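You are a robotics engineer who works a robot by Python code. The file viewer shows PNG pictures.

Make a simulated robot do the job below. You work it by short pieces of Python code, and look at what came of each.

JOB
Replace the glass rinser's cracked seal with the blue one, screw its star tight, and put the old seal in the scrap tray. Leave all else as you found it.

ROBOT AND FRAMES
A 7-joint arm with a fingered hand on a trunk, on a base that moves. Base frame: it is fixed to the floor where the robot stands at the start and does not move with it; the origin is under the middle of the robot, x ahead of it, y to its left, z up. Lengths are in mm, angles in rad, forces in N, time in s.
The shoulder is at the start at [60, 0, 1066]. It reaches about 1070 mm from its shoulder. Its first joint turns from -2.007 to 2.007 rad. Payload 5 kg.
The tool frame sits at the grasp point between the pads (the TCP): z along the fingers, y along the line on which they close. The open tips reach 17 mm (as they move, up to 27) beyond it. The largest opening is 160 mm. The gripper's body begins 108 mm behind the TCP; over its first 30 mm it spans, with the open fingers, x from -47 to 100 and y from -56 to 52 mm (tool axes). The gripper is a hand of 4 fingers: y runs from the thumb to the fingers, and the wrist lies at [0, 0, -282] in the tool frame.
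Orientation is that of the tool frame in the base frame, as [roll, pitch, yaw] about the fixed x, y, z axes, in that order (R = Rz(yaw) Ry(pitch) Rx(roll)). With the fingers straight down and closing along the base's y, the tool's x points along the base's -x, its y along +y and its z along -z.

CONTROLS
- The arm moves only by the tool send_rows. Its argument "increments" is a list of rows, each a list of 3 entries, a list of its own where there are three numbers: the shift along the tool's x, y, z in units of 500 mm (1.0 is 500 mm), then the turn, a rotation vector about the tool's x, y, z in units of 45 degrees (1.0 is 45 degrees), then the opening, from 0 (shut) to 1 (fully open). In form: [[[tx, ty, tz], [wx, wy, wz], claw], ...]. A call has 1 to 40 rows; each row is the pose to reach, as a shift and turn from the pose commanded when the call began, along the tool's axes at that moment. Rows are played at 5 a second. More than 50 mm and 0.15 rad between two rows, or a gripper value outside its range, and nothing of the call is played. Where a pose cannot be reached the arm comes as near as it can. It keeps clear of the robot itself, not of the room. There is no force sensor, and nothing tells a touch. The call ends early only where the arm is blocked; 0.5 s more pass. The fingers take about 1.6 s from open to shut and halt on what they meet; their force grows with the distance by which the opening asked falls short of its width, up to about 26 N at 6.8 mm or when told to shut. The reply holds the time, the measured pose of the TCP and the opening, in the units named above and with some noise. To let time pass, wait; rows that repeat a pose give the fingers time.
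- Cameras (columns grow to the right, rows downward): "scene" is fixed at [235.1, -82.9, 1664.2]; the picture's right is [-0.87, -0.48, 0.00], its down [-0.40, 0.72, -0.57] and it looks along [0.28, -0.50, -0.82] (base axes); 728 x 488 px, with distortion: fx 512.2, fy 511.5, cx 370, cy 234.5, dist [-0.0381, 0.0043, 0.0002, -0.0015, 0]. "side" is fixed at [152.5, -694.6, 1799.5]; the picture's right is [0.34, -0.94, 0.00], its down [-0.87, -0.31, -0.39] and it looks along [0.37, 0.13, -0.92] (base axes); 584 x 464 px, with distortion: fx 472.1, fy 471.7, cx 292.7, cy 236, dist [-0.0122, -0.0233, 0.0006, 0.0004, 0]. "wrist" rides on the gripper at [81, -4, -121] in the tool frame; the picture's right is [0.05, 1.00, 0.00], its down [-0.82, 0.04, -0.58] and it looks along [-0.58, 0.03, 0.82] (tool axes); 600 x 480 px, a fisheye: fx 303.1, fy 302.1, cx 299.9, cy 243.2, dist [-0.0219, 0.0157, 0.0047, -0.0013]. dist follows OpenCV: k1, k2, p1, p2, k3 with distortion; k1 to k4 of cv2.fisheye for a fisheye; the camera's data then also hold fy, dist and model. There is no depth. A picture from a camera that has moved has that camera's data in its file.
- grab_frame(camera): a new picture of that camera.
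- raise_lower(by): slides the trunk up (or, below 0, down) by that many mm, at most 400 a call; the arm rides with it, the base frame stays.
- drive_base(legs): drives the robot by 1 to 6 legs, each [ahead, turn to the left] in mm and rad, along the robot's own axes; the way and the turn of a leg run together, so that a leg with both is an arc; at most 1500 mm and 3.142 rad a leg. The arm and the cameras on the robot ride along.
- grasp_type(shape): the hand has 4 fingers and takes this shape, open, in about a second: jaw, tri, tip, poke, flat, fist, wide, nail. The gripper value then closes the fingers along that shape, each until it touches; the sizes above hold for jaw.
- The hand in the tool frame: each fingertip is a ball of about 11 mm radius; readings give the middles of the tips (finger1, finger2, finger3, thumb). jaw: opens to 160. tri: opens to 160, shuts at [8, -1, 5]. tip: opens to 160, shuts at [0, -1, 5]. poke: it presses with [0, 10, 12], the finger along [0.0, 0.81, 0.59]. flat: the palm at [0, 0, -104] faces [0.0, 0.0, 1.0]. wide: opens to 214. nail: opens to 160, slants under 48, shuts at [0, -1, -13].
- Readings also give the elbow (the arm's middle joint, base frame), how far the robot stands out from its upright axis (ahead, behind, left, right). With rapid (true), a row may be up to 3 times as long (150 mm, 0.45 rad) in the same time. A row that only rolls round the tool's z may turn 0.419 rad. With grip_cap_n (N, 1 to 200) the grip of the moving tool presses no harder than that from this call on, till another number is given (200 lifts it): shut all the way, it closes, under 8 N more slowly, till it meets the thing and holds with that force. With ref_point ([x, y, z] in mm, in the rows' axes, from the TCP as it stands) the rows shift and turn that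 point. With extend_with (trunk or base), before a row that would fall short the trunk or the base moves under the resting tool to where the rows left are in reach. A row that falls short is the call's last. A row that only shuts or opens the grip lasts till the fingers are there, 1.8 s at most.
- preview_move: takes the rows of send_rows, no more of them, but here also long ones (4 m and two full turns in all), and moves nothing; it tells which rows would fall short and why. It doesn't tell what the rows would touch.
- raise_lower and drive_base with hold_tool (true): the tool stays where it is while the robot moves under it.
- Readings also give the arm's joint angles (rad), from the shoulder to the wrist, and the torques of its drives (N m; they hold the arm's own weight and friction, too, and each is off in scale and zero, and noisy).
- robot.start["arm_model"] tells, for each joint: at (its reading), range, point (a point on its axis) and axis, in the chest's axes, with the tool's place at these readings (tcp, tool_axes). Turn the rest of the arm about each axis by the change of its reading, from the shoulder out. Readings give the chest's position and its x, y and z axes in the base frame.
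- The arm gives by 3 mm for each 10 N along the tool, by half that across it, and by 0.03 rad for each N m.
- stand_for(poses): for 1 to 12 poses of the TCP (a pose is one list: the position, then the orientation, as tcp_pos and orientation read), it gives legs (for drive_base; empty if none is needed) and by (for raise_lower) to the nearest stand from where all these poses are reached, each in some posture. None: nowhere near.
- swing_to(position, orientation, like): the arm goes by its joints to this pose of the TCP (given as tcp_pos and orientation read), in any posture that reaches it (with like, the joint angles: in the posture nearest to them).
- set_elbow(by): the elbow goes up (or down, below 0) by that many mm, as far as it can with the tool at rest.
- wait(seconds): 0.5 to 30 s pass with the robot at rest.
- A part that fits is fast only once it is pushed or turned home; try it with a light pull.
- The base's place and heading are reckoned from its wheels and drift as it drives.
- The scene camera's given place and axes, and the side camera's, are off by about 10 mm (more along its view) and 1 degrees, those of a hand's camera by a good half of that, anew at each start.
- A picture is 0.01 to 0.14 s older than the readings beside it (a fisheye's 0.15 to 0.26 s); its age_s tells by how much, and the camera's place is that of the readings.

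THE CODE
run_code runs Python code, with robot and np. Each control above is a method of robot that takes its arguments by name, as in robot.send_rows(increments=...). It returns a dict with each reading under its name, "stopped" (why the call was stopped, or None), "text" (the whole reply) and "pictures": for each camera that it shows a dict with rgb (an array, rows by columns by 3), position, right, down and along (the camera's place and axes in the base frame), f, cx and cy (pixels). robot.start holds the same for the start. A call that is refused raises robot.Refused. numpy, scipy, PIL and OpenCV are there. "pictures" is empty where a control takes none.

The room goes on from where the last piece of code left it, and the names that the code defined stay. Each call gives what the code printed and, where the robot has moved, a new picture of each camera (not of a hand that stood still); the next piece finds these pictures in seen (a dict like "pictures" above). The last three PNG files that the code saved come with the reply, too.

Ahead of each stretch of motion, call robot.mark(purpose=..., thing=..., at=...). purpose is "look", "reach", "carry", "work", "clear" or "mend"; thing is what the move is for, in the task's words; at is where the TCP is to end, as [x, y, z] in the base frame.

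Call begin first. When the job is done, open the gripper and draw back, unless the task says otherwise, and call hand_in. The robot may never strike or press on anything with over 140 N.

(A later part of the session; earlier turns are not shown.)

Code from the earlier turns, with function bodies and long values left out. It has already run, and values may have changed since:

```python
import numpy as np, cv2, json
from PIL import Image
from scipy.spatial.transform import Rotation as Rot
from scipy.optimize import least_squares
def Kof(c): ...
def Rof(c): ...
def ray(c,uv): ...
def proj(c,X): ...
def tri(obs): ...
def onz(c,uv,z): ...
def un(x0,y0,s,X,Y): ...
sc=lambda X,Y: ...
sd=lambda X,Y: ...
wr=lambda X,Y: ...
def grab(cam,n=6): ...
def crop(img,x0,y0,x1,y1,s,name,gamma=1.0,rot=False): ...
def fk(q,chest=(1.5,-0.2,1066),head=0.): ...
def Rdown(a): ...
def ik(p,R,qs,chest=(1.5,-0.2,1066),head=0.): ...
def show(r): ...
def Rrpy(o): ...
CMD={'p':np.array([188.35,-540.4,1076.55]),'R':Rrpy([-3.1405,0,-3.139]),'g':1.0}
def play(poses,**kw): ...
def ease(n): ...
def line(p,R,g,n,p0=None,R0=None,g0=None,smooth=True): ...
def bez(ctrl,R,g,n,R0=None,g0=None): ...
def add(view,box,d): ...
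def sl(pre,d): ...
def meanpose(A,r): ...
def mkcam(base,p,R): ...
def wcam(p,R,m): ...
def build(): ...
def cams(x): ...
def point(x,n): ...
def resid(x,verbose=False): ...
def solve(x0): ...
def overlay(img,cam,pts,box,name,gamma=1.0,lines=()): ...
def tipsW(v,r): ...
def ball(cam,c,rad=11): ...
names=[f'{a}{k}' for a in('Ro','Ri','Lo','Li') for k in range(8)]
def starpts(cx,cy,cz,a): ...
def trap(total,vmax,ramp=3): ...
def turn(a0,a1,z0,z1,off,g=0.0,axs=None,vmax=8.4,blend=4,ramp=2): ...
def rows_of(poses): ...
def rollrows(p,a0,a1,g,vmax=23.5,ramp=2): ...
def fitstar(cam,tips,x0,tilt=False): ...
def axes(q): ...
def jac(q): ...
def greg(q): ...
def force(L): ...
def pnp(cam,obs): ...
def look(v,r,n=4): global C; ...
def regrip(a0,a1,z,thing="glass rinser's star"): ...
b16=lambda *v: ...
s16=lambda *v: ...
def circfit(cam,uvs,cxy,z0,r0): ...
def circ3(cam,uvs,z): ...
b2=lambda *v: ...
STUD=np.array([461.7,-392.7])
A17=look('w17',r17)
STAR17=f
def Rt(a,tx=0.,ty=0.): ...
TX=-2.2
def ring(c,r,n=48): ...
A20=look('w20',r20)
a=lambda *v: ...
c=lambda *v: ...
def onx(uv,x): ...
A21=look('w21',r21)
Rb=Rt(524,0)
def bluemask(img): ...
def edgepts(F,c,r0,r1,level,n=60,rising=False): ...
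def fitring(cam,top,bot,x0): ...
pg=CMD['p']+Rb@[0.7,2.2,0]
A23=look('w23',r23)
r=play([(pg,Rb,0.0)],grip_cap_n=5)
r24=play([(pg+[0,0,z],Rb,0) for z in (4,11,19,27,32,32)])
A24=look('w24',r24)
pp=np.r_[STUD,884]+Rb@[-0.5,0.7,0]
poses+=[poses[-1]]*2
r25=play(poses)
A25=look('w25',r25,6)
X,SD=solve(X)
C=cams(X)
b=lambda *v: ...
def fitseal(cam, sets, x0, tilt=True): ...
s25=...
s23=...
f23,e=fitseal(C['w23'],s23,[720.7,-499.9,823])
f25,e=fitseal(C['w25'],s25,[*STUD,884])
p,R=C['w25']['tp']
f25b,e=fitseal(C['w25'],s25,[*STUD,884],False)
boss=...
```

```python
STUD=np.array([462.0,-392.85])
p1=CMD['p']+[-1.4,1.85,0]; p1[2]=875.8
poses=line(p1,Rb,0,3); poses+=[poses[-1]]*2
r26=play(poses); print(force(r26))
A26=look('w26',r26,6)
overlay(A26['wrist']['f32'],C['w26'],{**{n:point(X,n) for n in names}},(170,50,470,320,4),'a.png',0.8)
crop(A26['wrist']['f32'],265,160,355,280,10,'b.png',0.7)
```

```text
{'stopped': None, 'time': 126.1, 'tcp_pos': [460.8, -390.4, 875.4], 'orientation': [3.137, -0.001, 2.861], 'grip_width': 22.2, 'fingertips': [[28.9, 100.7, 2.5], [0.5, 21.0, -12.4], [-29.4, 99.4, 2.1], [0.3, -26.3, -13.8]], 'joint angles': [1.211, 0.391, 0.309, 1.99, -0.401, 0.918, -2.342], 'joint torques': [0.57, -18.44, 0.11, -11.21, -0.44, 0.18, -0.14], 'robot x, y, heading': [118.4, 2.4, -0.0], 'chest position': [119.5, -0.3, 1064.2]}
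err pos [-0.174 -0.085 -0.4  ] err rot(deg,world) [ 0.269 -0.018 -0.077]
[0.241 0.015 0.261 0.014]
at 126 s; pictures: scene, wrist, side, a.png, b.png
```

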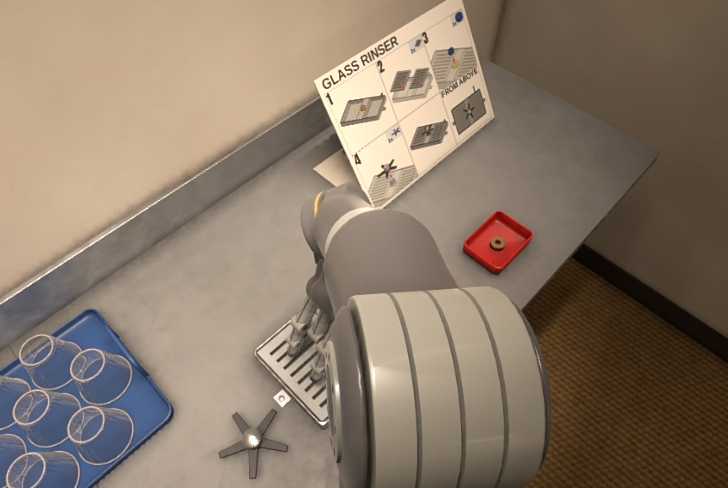

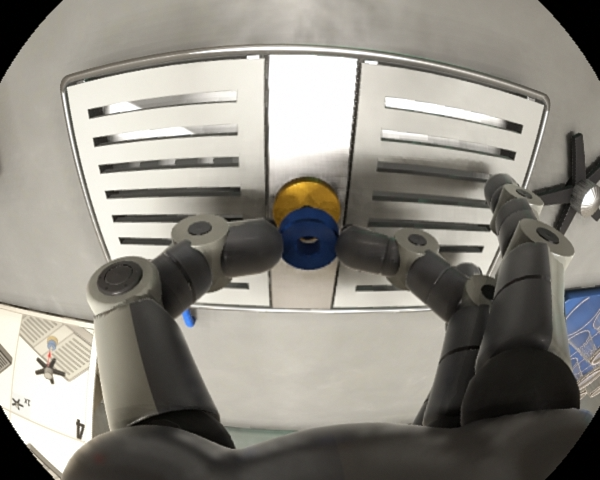

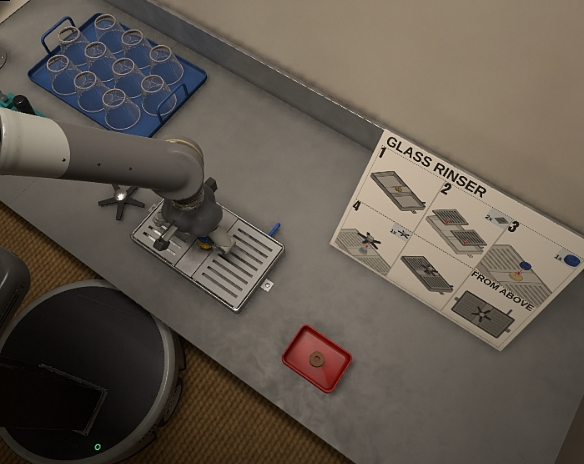

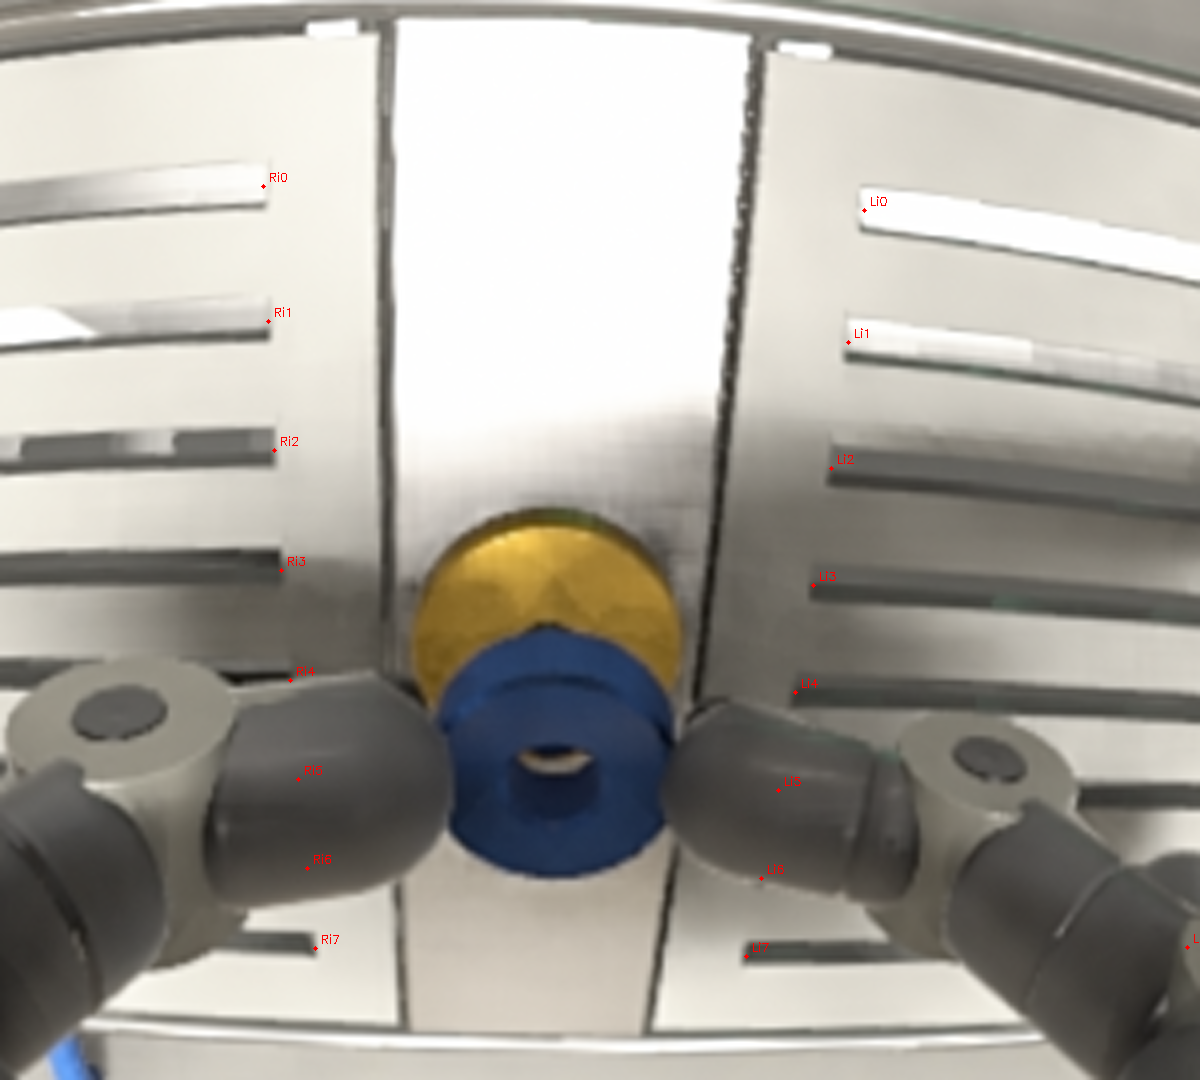

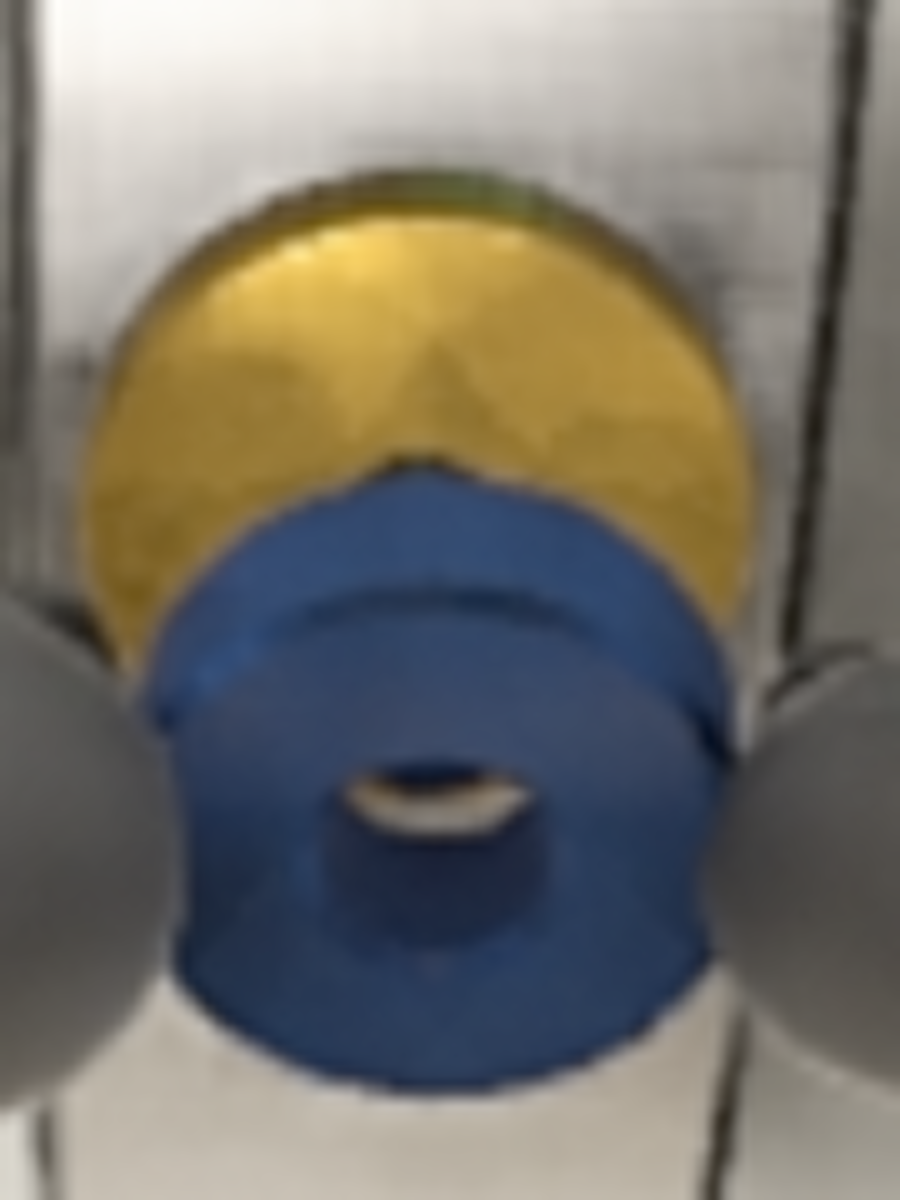

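```python
add('w26',(170,50,4),{**sl('Ri',{0:(268,184),1:(271,318),2:(276,447),3:(283,567),7:(317,944)}),**sl('Li',{0:(862,208),1:(846,340),2:(830,466),3:(812,584),4:(794,690),7:(744,953)})})
X,SD=solve(X); C=cams(X); p,R=C['w26']['tp']; st=R.T@(X['pt_stud']-p); print('stud in tool',st,p)
p2=CMD['p']+Rb@[0.3,-0.35,0]
poses=[(np.r_[p2[:2],z],Rb,0) for z in (875.3,874,872.5,870.5,868,865,862,860,860)]
r27=play(poses); print(force(r27))
A27=look('w27',r27,6)
crop(A27['wrist']['f32'],170,50,470,320,4,'a.png',0.8)
crop(A27['wrist']['f32'],265,160,355,280,10,'b.png',0.7)
```

```text
stud in tool [-1.735 -1.539  0.711] [ 460.894 -390.908  875.431]
{'stopped': None, 'time': 128.1, 'tcp_pos': [461.3, -391.1, 860.9], 'orientation': [3.139, -0.001, 2.86], 'grip_width': 22.2, 'fingertips': [[28.9, 100.7, 2.5], [0.5, 21.0, -12.4], [-29.4, 99.4, 2.1], [0.3, -26.3, -13.8]], 'joint angles': [1.206, 0.417, 0.302, 1.998, -0.403, 0.876, -2.32], 'joint torques': [0.22, -18.56, 0.08, -11.22, -0.53, 0.18, -0.1], 'robot x, y, heading': [118.4, 2.4, -0.0], 'chest position': [119.5, -0.2, 1064.2]}
err pos [ 0.711 -0.531  0.9  ] err rot(deg,world) [ 0.159  0.014 -0.134]
[ 0.313 -0.21   0.139 -0.017]
at 128 s; pictures: scene, wrist, side, a.png, b.png
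```

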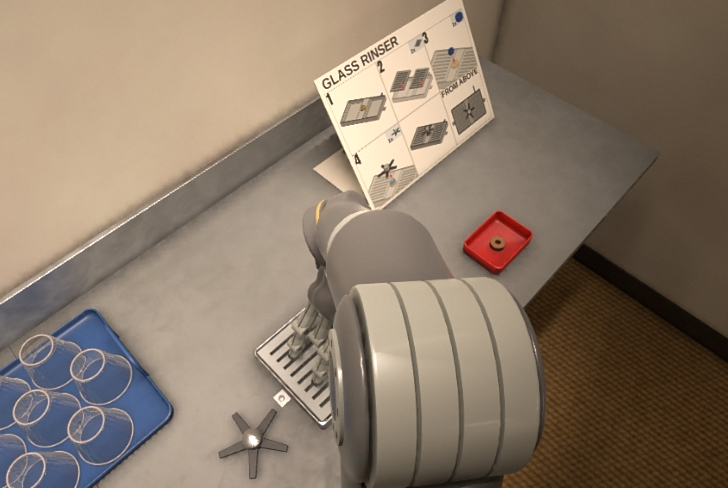

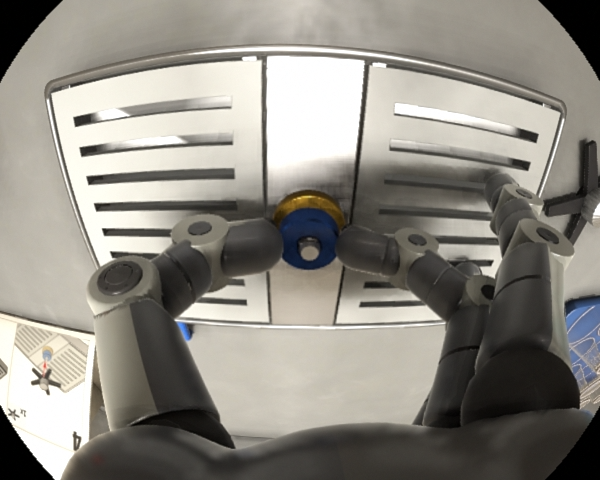

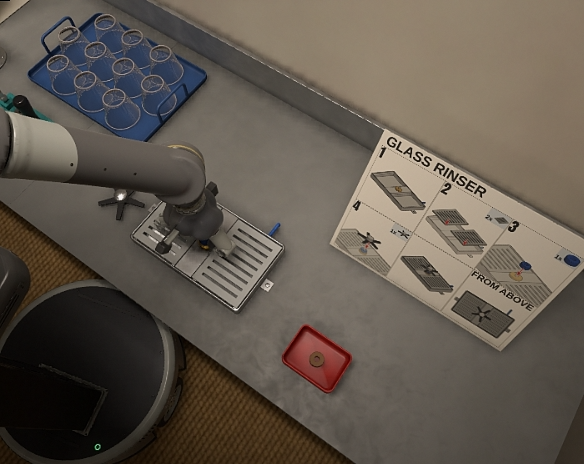

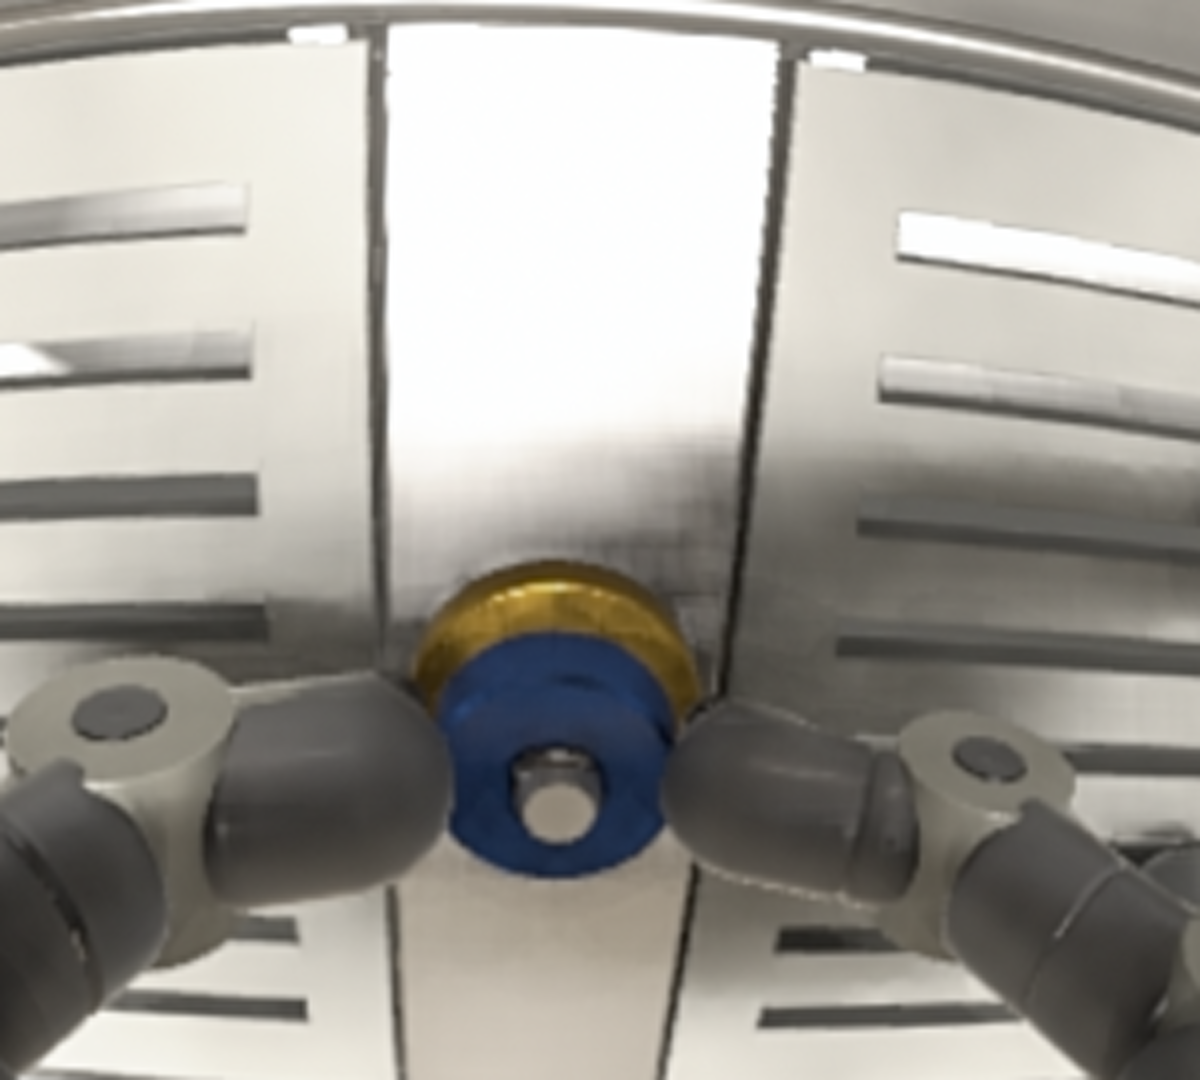

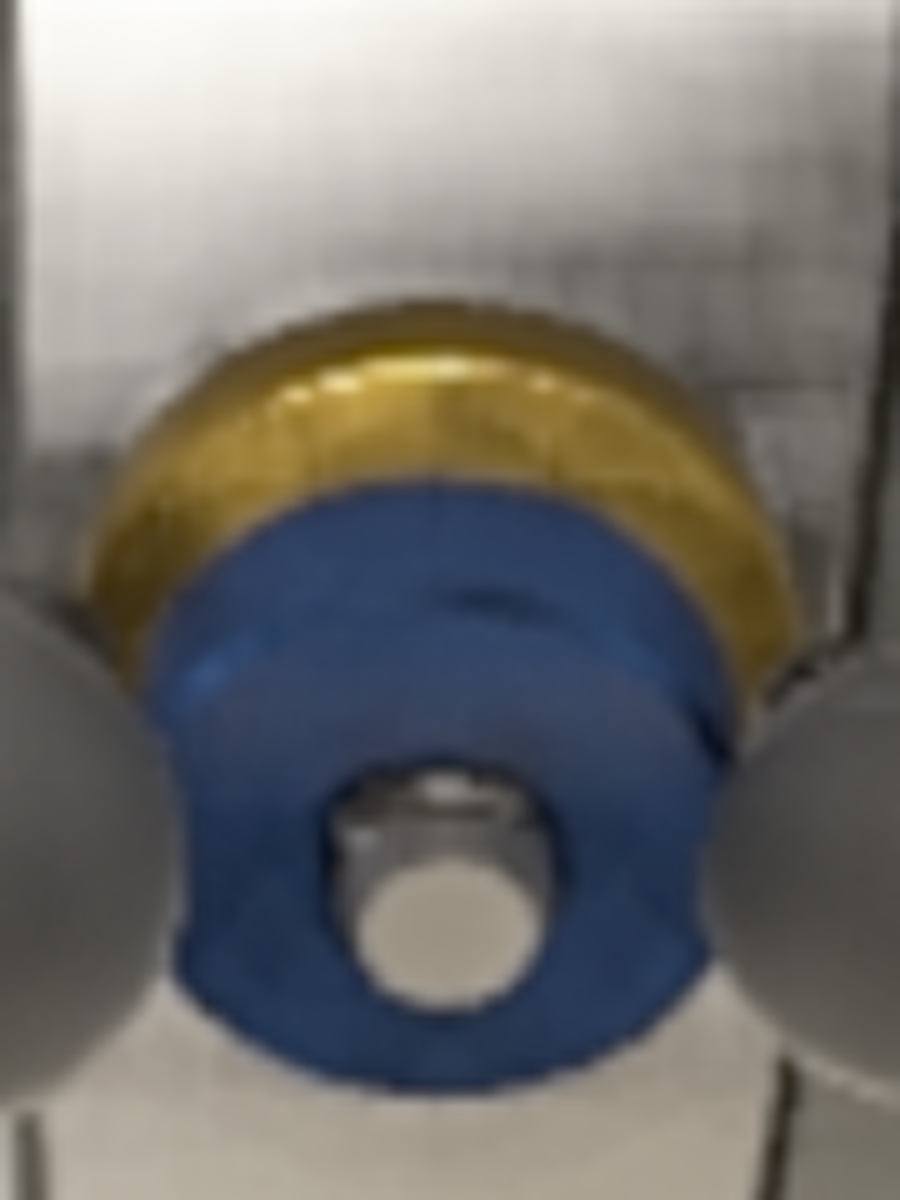

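```python
poses=[(np.r_[p2[:2],z],Rb,0) for z in (858,856,854.3,854.3)]
r=play(poses); print(force(r))
Ax=grab('wrist',3); crop(Ax['f32'],265,160,355,280,8,'a.png',0.7)
robot.mark(purpose='clear',thing='blue seal',at=[461,-391,900])
pz=CMD['p'].copy()
poses=[(pz,Rb,41/160)]+[(pz+[0,0,z],Rb,42/160) for z in (4,14,28,40,46,46)]
r28=play(poses); print(force(r28))
A28=look('w28',r28,6)
overlay(A28['wrist']['f32'],C['w28'],{},(260,130,360,230,10),'b.png',0.8,[ring([*STUD,865],15),ring([*STUD,855],15),ring([*STUD,874.8],4.2,16),ring([*STUD,847.5],19)])
```

```text
{'stopped': None, 'time': 129.3, 'tcp_pos': [461.8, -390.8, 856.7], 'orientation': [3.133, 0.003, 2.861], 'grip_width': 22.2, 'fingertips': [[30.3, 101.3, 1.2], [0.5, 21.0, -12.4], [-30.1, 99.8, 1.7], [0.3, -26.3, -13.8]], 'joint angles': [1.208, 0.426, 0.302, 1.998, -0.4, 0.867, -2.32], 'joint torques': [0.78, -16.07, 0.35, -8.97, -0.46, 0.47, -0.22], 'robot x, y, heading': [118.4, 2.4, -0.0], 'chest position': [119.2, -0.2, 1064.3]}
err pos [ 1.211 -0.231  2.4  ] err rot(deg,world) [ 0.426 -0.301 -0.076]
[-0.403  1.065 -4.643  0.092]
{'stopped': None, 'time': 131.9, 'tcp_pos': [460.6, -389.0, 899.1], 'orientation': [-3.139, 0.002, 2.862], 'grip_width': 40.4, 'fingertips': [[29.1, 124.7, -16.0], [0.0, 30.5, -11.8], [-30.1, 124.2, -15.2], [-0.2, -33.3, -14.5]], 'joint angles': [1.215, 0.346, 0.312, 1.977, -0.401, 0.977, -2.372], 'joint torques': [0.62, -18.52, -0.37, -11.41, -0.55, 0.24, -0.15], 'robot x, y, heading': [118.4, 2.4, -0.0], 'chest position': [119.5, -0.2, 1064.2]}
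err pos [ 0.011  1.569 -1.2  ] err rot(deg,world) [-0.174 -0.069 -0.02 ]
[-0.456  0.096  1.126  0.028]
at 132 s; pictures: scene, wrist, side, a.png, b.png
```

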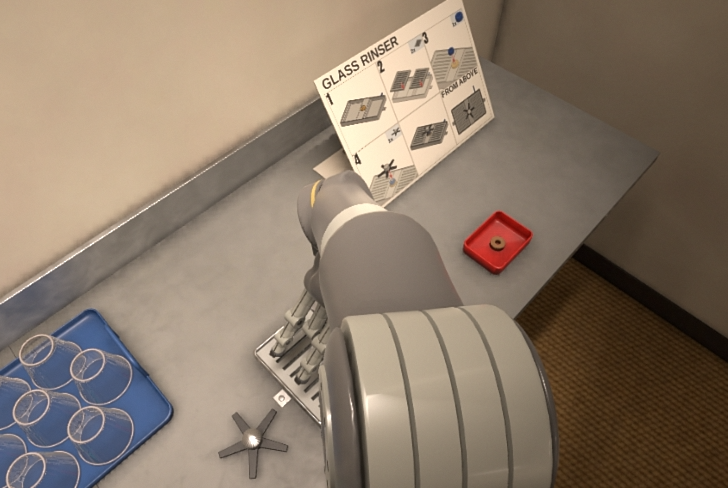

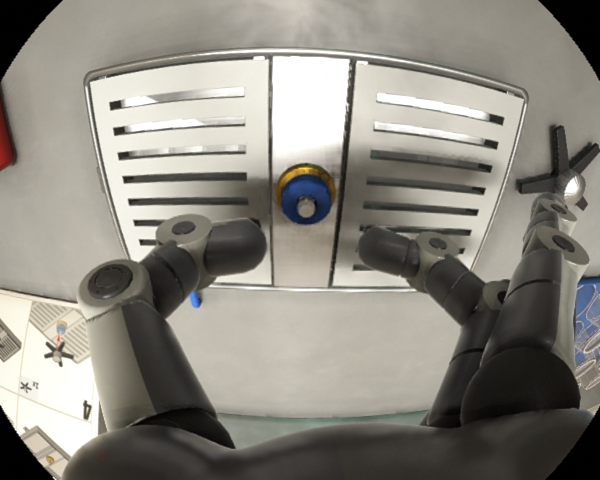

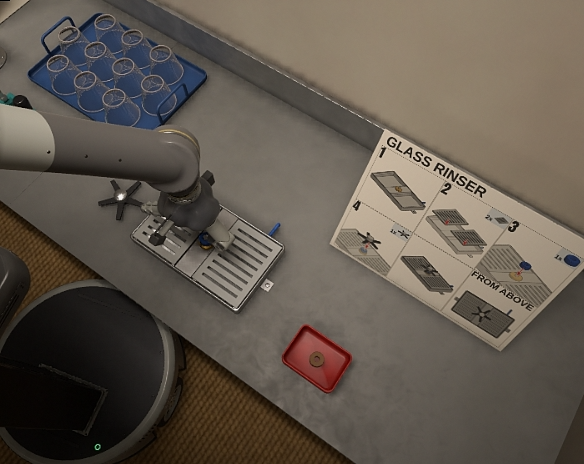

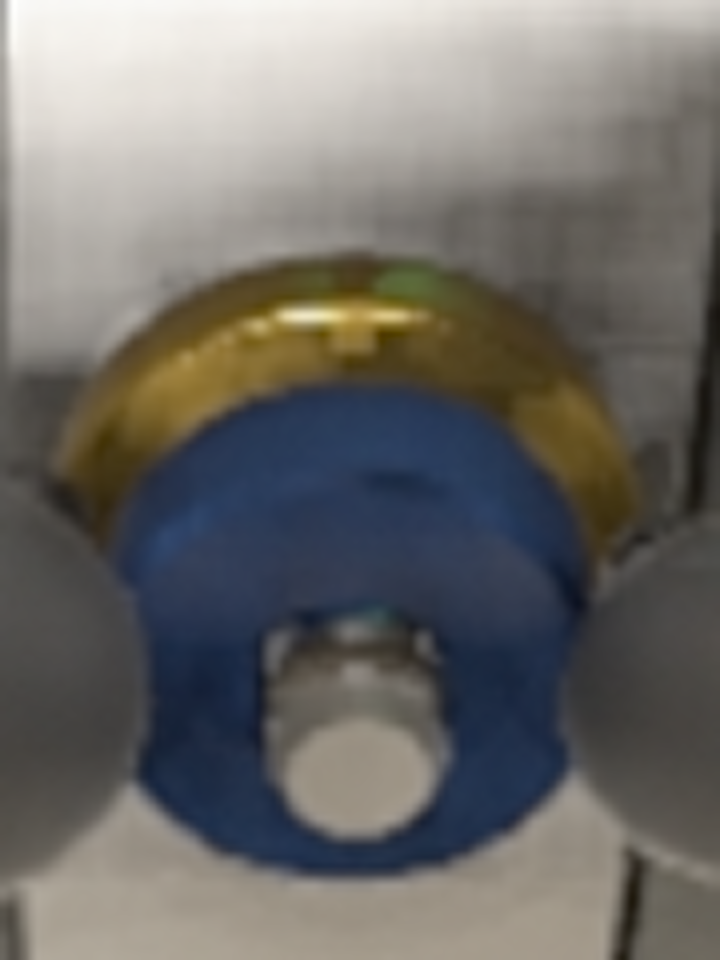

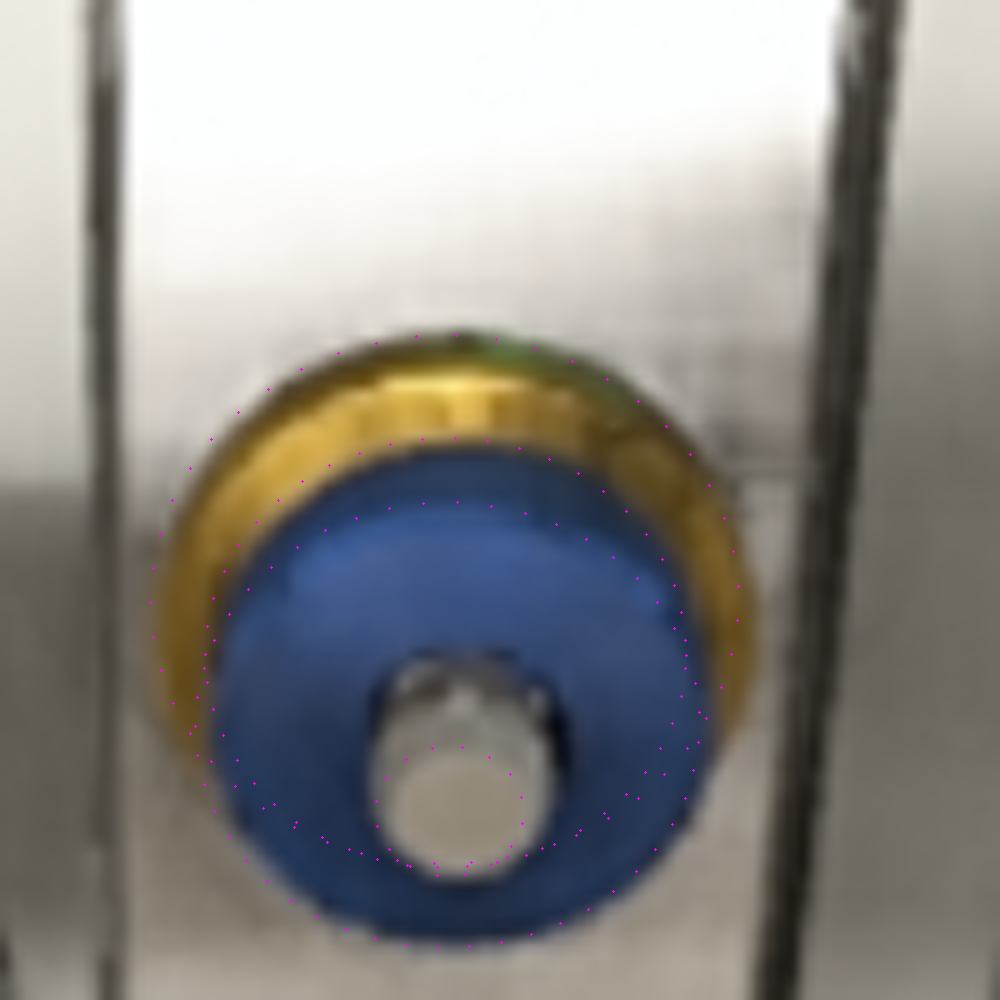

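```python
crop(A17['wrist']['f32'],270,165,365,260,11,'a.png',0.6)
a=crop(A21['scene']['f32'],210,400,295,485,7,'b.png',0.7); b_=crop(A21['side']['f32'],85,165,155,235,8.5,'b.png',0.7)
Image.fromarray(np.hstack([a,b_[:595,:595]])).save('b.png')
a=crop(A28['wrist']['f32'],505,115,600,235,6,'c.png',0.7); b_=crop(A20['wrist']['f32'],505,95,600,215,6,'c.png',0.7)
Image.fromarray(np.hstack([a,b_])).save('c.png')
```

```text
at 132 s; pictures: a.png, b.png, c.png
```

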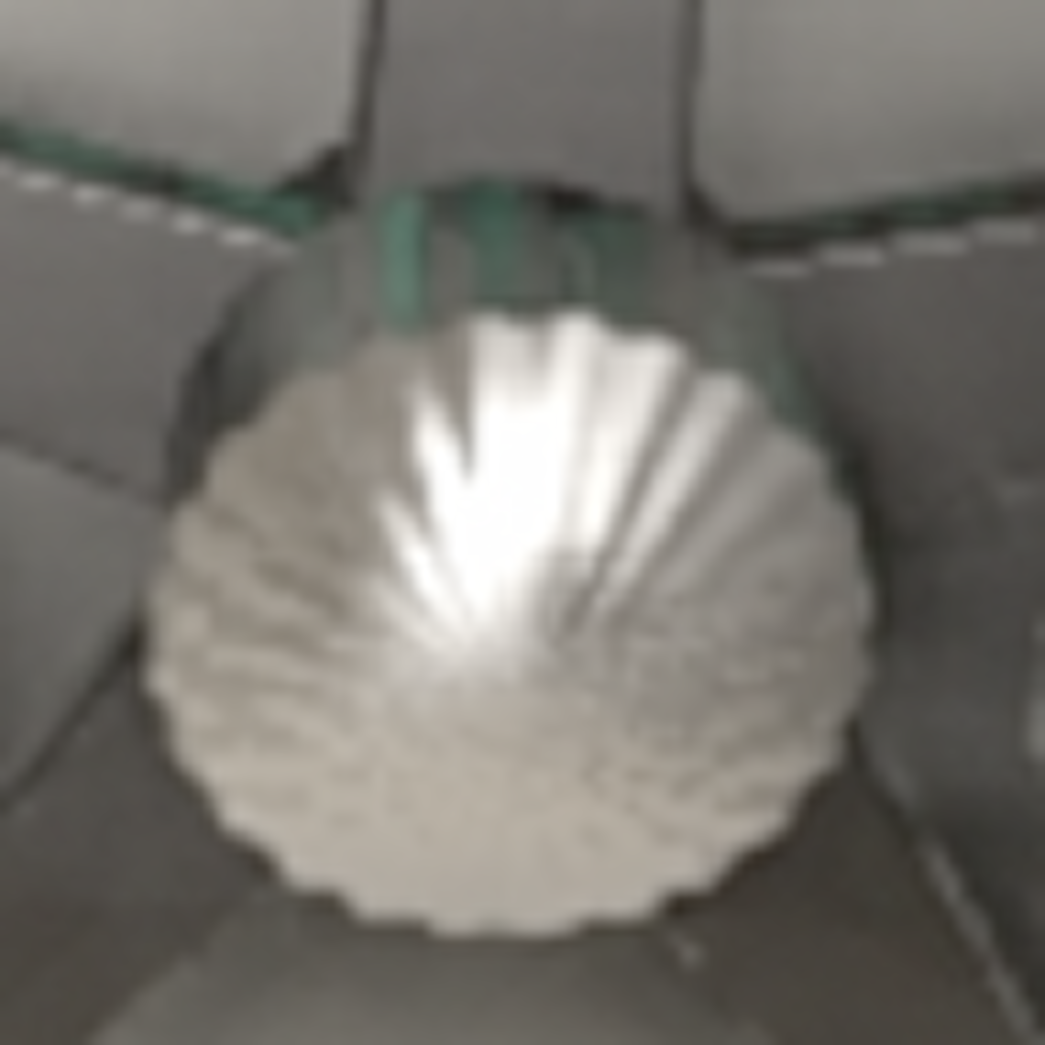

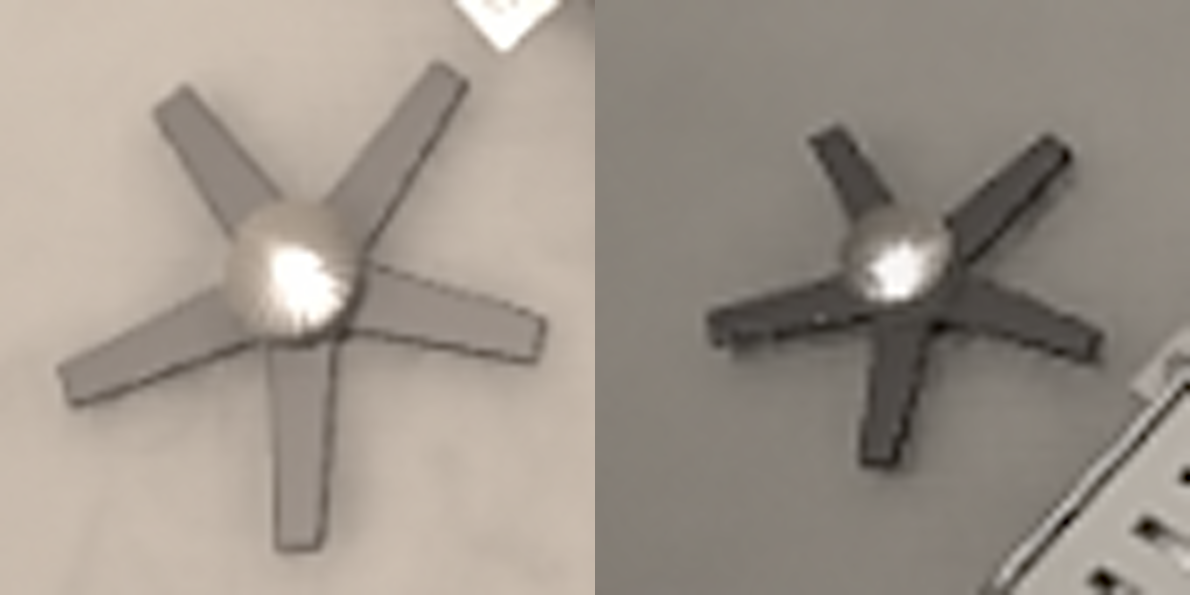

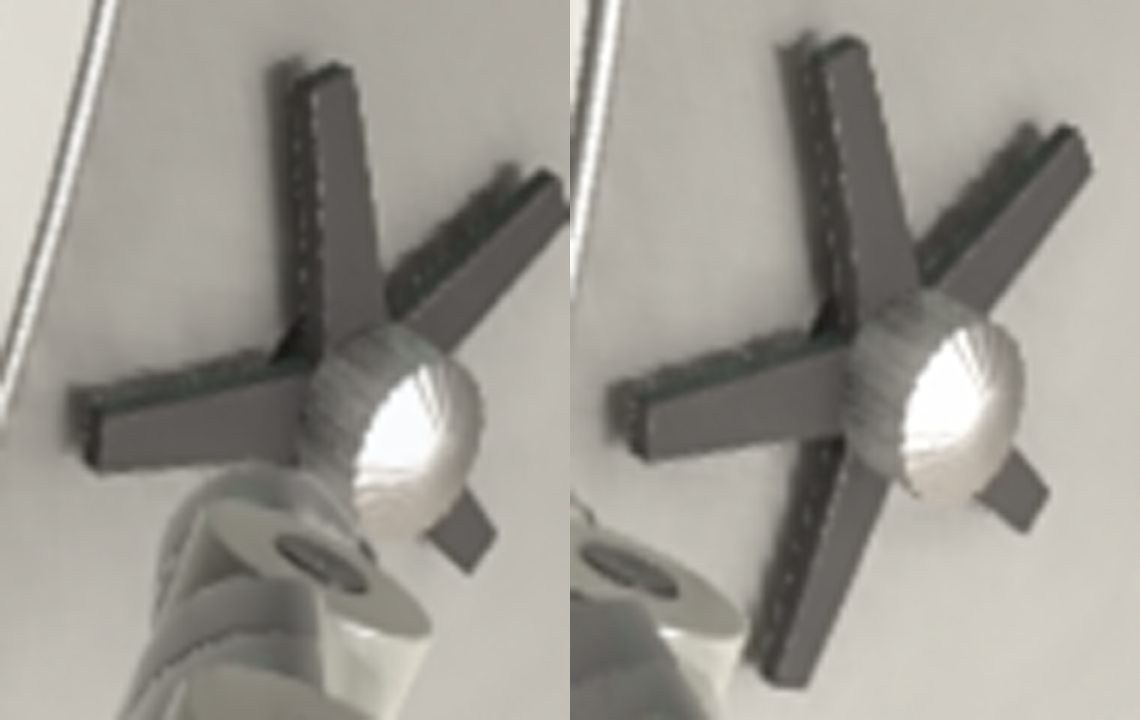

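```python
k=lambda *v:un(270,165,11,*v)
cxy=STAR17[:2]
print('knob top',circfit(C['w17'],[k(*v) for v in[(150,620),(205,470),(300,378),(400,335),(570,315),(720,368),(830,475),(872,610),(835,775),(720,880),(600,928),(490,937),(360,915),(230,825),(165,705)]],cxy,845,15))
print('knob base',circfit(C['w17'],[k(*v) for v in[(175,450),(215,335),(290,250),(400,198),(500,183),(620,205),(740,268),(810,370)]],cxy,832,15))
s=lambda *v:un(210,400,7,*v); d=lambda x,y:un(85,165,8.5,x-595,y); w=lambda x,y:un(505,95,6,x-570,y); w8=lambda *v:un(505,115,6,*v); w7=lambda *v:un(170,70,4,*v)
obs={0:[(C['scene'],s(172,98)),(C['side'],d(827,131)),(C['w20'],w(1038,514)),(C['w17'],w7(775,828))],
     4:[(C['scene'],s(453,73)),(C['side'],d(1060,144)),(C['w20'],w(790,686)),(C['w17'],w7(333,811))],
     3:[(C['scene'],s(541,340)),(C['side'],d(1097,345)),(C['w20'],w(648,433)),(C['w17'],w7(155,412))],
     2:[(C['scene'],s(300,548)),(C['side'],d(879,462)),(C['w20'],w(843,50)),(C['w17'],w7(617,105))],
     1:[(C['scene'],s(67,387)),(C['side'],d(710,325)),(C['w20'],w(1083,152)),(C['w17'],w7(1006,458))]}
T=[]
for i in range(5):
    t=tri(obs[i]); T.append(t[0]); print(i,t)
T=np.array(T); print(T.mean(0),[(np.degrees(np.arctan2(*(t-T.mean(0))[1::-1]))-72*i)%360 for i,t in enumerate(T)],STAR17)
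# the tab beside it, for the counter's height
print('tab',tri([(C['scene'],sc(209,890)),(C['side'],sd(168,340)),(C['w17'],(169,161))]))
```

```text
knob top (array([846.927,  15.048]), array([-0.  , -0.02,  0.08, -0.02,  0.19,  0.  , -0.12, -0.16,  0.26,  0.07,  0.03, -0.06,  0.11, -0.12, -0.26]))
knob base (array([832.867,  14.745]), array([-0.1 , -0.07,  0.11,  0.01,  0.  , -0.16,  0.13,  0.08]))
0 (array([ 514.304, -153.256,  878.36 ]), [25.2, 9.7, 14.6, 18.6])
1 (array([ 483.885, -113.647,  838.439]), [44.6, 14.5, 15.0, 15.1])
2 (array([ 464.43 , -142.494,  789.587]), [32.5, 9.6, 9.2, 29.2])
3 (array([ 491.792, -201.658,  819.975]), [47.2, 15.1, 15.3, 18.3])
4 (array([ 517.635, -199.299,  867.875]), [29.7, 19.0, 13.1, 19.6])
[ 494.409 -162.071  838.847] [np.float64(23.8972098859883), np.float64(30.261533717470428), np.float64(2.854915120644705), np.float64(50.217315834634064), np.float64(13.958808665584854)] [ 501.972 -158.063  831.42    53.108    0.       0.003]
tab (array([ 503.356, -236.15 ,  826.766]), [0.6, 0.8, 0.2])
at 132 s; pictures: none, as the robot has not moved
```

```python
for i,v in enumerate([(67,387),(300,548),(541,340),(453,73),(172,98)]): obs[i][0]=(C['scene'],s(*v))
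T=[]
for i in range(5):
    t=tri(obs[i]); T.append(t[0]); print(i,t)
T=np.array(T); SC=T.mean(0); print(SC,[(np.degrees(np.arctan2(*(t-T.mean(0))[1::-1]))-72*i)%360 for i,t in enumerate(T)],STAR17)
```

```text
0 (array([ 534.835, -113.766,  831.755]), [1.2, 0.7, 0.7, 0.2])
1 (array([ 470.091, -112.513,  831.117]), [1.5, 0.9, 0.6, 0.1])
2 (array([ 448.932, -174.295,  830.998]), [1.2, 1.3, 0.8, 0.3])
3 (array([ 500.777, -213.352,  831.14 ]), [1.2, 1.1, 0.8, 0.5])
4 (array([ 553.437, -176.21 ,  832.024]), [0.8, 0.8, 0.7, 0.1])
[ 501.614 -158.027  831.407] [np.float64(53.10960908027661), np.float64(52.7064810472188), np.float64(53.160207392310554), np.float64(53.133117463015935), np.float64(52.665456344570316)] [ 501.972 -158.063  831.42    53.108    0.       0.003]
at 132 s; pictures: none, as the robot has not moved
```

```python
SC=np.array([501.8,-158.05,831.4])
robot.mark(purpose='reach',thing="glass rinser's star",at=[502,-157,847])
r=robot.grasp_type(shape='tip'); show(r); CMD['g']=1.0
Rk=Rt(575,TX); pk=np.r_[SC[:2],0]+Rk@[0,1.1,0]; pk[2]=852
poses=bez([(490,-250,915),(pk[0],pk[1],915),pk],Rk,46/160,14)
# fingers narrow early on the way
poses=[(p_,R_,max(46/160,1-(i+1)*0.085)) for i,(p_,R_,g_) in enumerate(poses)]; poses+=[poses[-1]]*2
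print(np.array([np.r_[q[0],q[2]*160] for q in poses]).round(0)); t=robot.preview_move(increments=rows_of(poses))['text']; print(t); assert t.startswith('every')
r29=play(poses); print(force(r29))
A29=look('w29',r29,6)
overlay(A29['wrist']['f32'],C['w29'],starpts(*SC,53.05),(170,70,470,360,4),'a.png',0.7,[ball(C['w29'],t) for t in tipsW('w29',r29)])
```

```text
{'stopped': None, 'time': 132.8, 'tcp_pos': [460.6, -389.1, 899.1], 'orientation': [-3.139, 0.002, 2.862], 'grip_width': 159.3, 'fingertips': [[29.1, 124.7, -16.0], [0.3, 87.9, 6.6], [-30.1, 124.2, -15.2], [-0.1, -88.3, 6.2]], 'joint angles': [1.215, 0.346, 0.312, 1.977, -0.401, 0.977, -2.374], 'joint torques': [0.68, -17.99, -0.21, -11.65, -0.45, 0.24, -0.09], 'robot x, y, heading': [118.4, 2.4, -0.0], 'chest position': [119.5, -0.2, 1064.2]}
[[ 461. -387.  901.  146.]
 [ 464. -376.  902.  133.]
 [ 467. -360.  903.  119.]
 [ 471. -339.  905.  106.]
 [ 476. -315.  907.   92.]
 [ 481. -288.  908.   78.]
 [ 485. -260.  908.   65.]
 [ 490. -233.  907.   51.]
 [ 494. -206.  902.   46.]
 [ 498. -183.  894.   46.]
 [ 500. -167.  881.   46.]
 [ 501. -159.  867.   46.]
 [ 501. -157.  856.   46.]
 [ 501. -157.  852.   46.]
 [ 501. -157.  852.   46.]
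 [ 501. -157.  852.   46.]]
every row is in reach
fingertips at the last pose, as now bent (base frame): [[406.0, -73.0, 872.0], [452.0, -85.0, 849.0], [456.0, -39.0, 872.0], [552.0, -229.0, 843.0]]
{'stopped': None, 'time': 136.2, 'tcp_pos': [501.9, -156.4, 853.3], 'orientation': [3.103, -0.003, -2.533], 'grip_width': 44.5, 'fingertips': [[29.1, 124.7, -16.0], [-0.3, 32.4, 6.6], [-30.1, 124.2, -15.2], [0.2, -35.8, 3.5]], 'joint angles': [1.03, 0.234, 0.6, 2.346, -0.389, 0.75, -2.655], 'joint torques': [0.48, -11.3, -0.12, -9.78, -0.46, 0.35, -0.09], 'robot x, y, heading': [118.4, 2.4, -0.0], 'chest position': [119.5, -0.2, 1064.9]}
err pos [0.73 0.75 1.3 ] err rot(deg,world) [-0.089  0.147 -0.13 ]
[-0.334  0.286  0.488 -0.034]
at 136 s; pictures: scene, wrist, side, a.png
```

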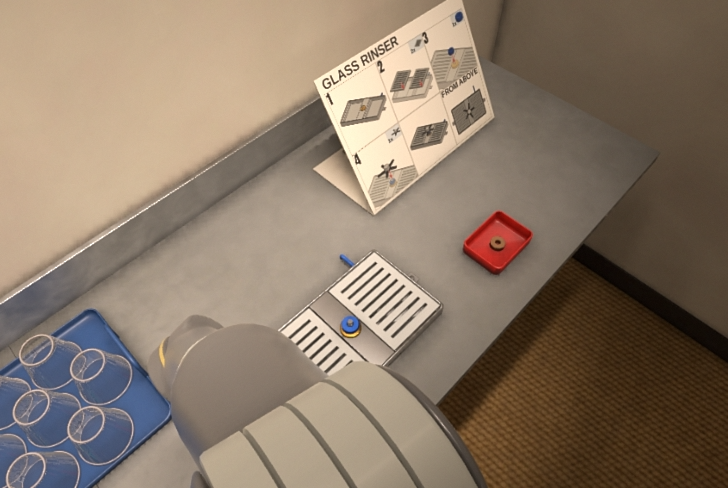

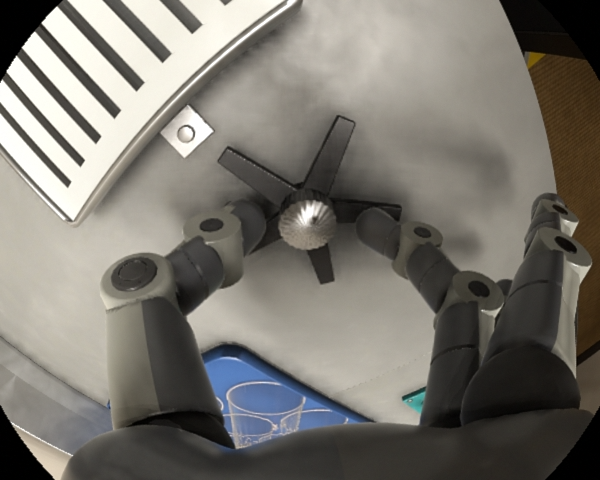

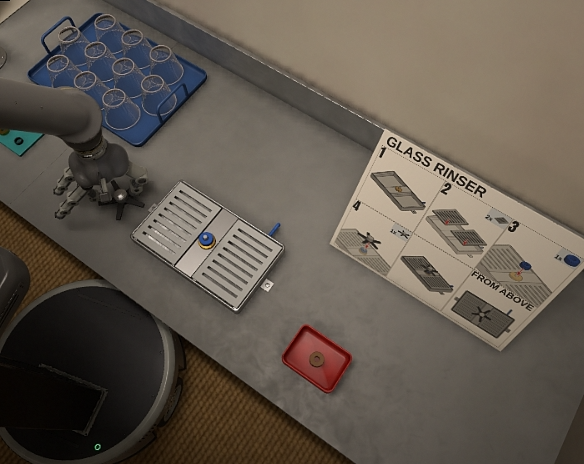

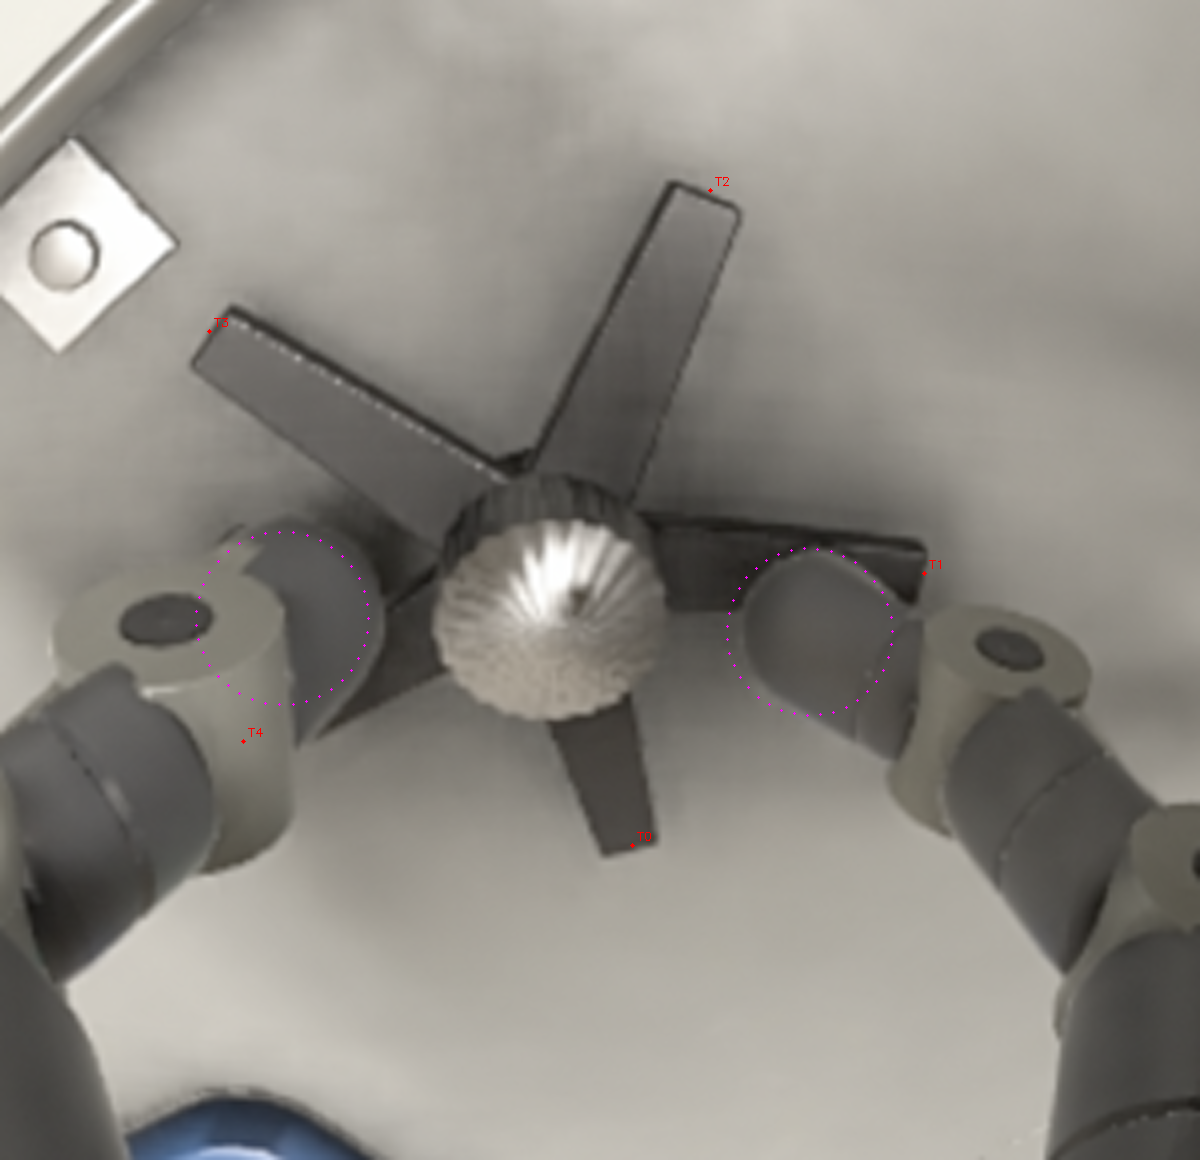

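```python
t={k:un(170,70,4,*v) for k,v in {2:(707,198),3:(209,339),0:(631,850),1:(924,580)}.items()}
f,e=fitstar(C['w29'],t,[*SC,53],True); p,R=C['w29']['tp']; it=R.T@(f[:3]+[0,0,11]-p); print(p,f,e,'knob in tool',it)
f0,e=fitstar(C['w29'],t,[*SC,53]); print(f0,e,R.T@(f0[:3]+[0,0,11]-p))
```

```text
[ 501.583 -156.804  852.859] [ 502.631 -157.646  831.568   53.286    0.012    0.01 ] 0.11396395595684483 knob in tool [-0.419 -1.681 10.233]
[ 502.543 -157.642  831.884   53.133] 0.25302833323749463 [-0.349 -1.616  9.92 ]
at 136 s; pictures: none, as the robot has not moved
```

```python
pg=CMD['p']+Rk@[-0.35,-0.5,5.3]
poses=line(pg,Rk,44/160,2)+[(pg,Rk,0.0)]
r=play(poses,grip_cap_n=12); print(force(r))
assert 24<r['grip_width']<33
robot.mark(purpose='carry',thing="glass rinser's star",at=[462,-393,900])
r30=play([(pg+[0,0,z],Rk,0) for z in (2,7,15,23,28,28)]); print(force(r30))
A30=look('w30',r30,6)
overlay(A30['wrist']['f32'],C['w30'],starpts(*SC[:2],SC[2]+28,53.05),(170,70,470,360,4),'a.png',0.7)
```

```text
{'stopped': None, 'time': 138.0, 'tcp_pos': [503.1, -157.2, 847.9], 'orientation': [3.103, -0.003, -2.533], 'grip_width': 22.8, 'fingertips': [[29.1, 124.7, -16.0], [0.4, 25.3, 6.8], [-30.1, 124.2, -15.2], [-0.5, -26.0, 5.1]], 'joint angles': [1.023, 0.25, 0.595, 2.346, -0.398, 0.737, -2.639], 'joint torques': [0.24, -10.78, -0.34, -8.74, -0.41, 0.33, -0.07], 'robot x, y, heading': [118.4, 2.5, -0.0], 'chest position': [119.4, -0.2, 1064.9]}
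err pos [ 1.474 -0.009  1.215] err rot(deg,world) [-0.089  0.147 -0.13 ]
[-0.315  0.482 -2.756 -0.054]
Traceback (most recent call last):
  File "code66", line 5, in <module>
    assert 24<r['grip_width']<33
           ^^^^^^^^^^^^^^^^^^^^^
AssertionError
at 138 s; pictures: scene, wrist, side
```

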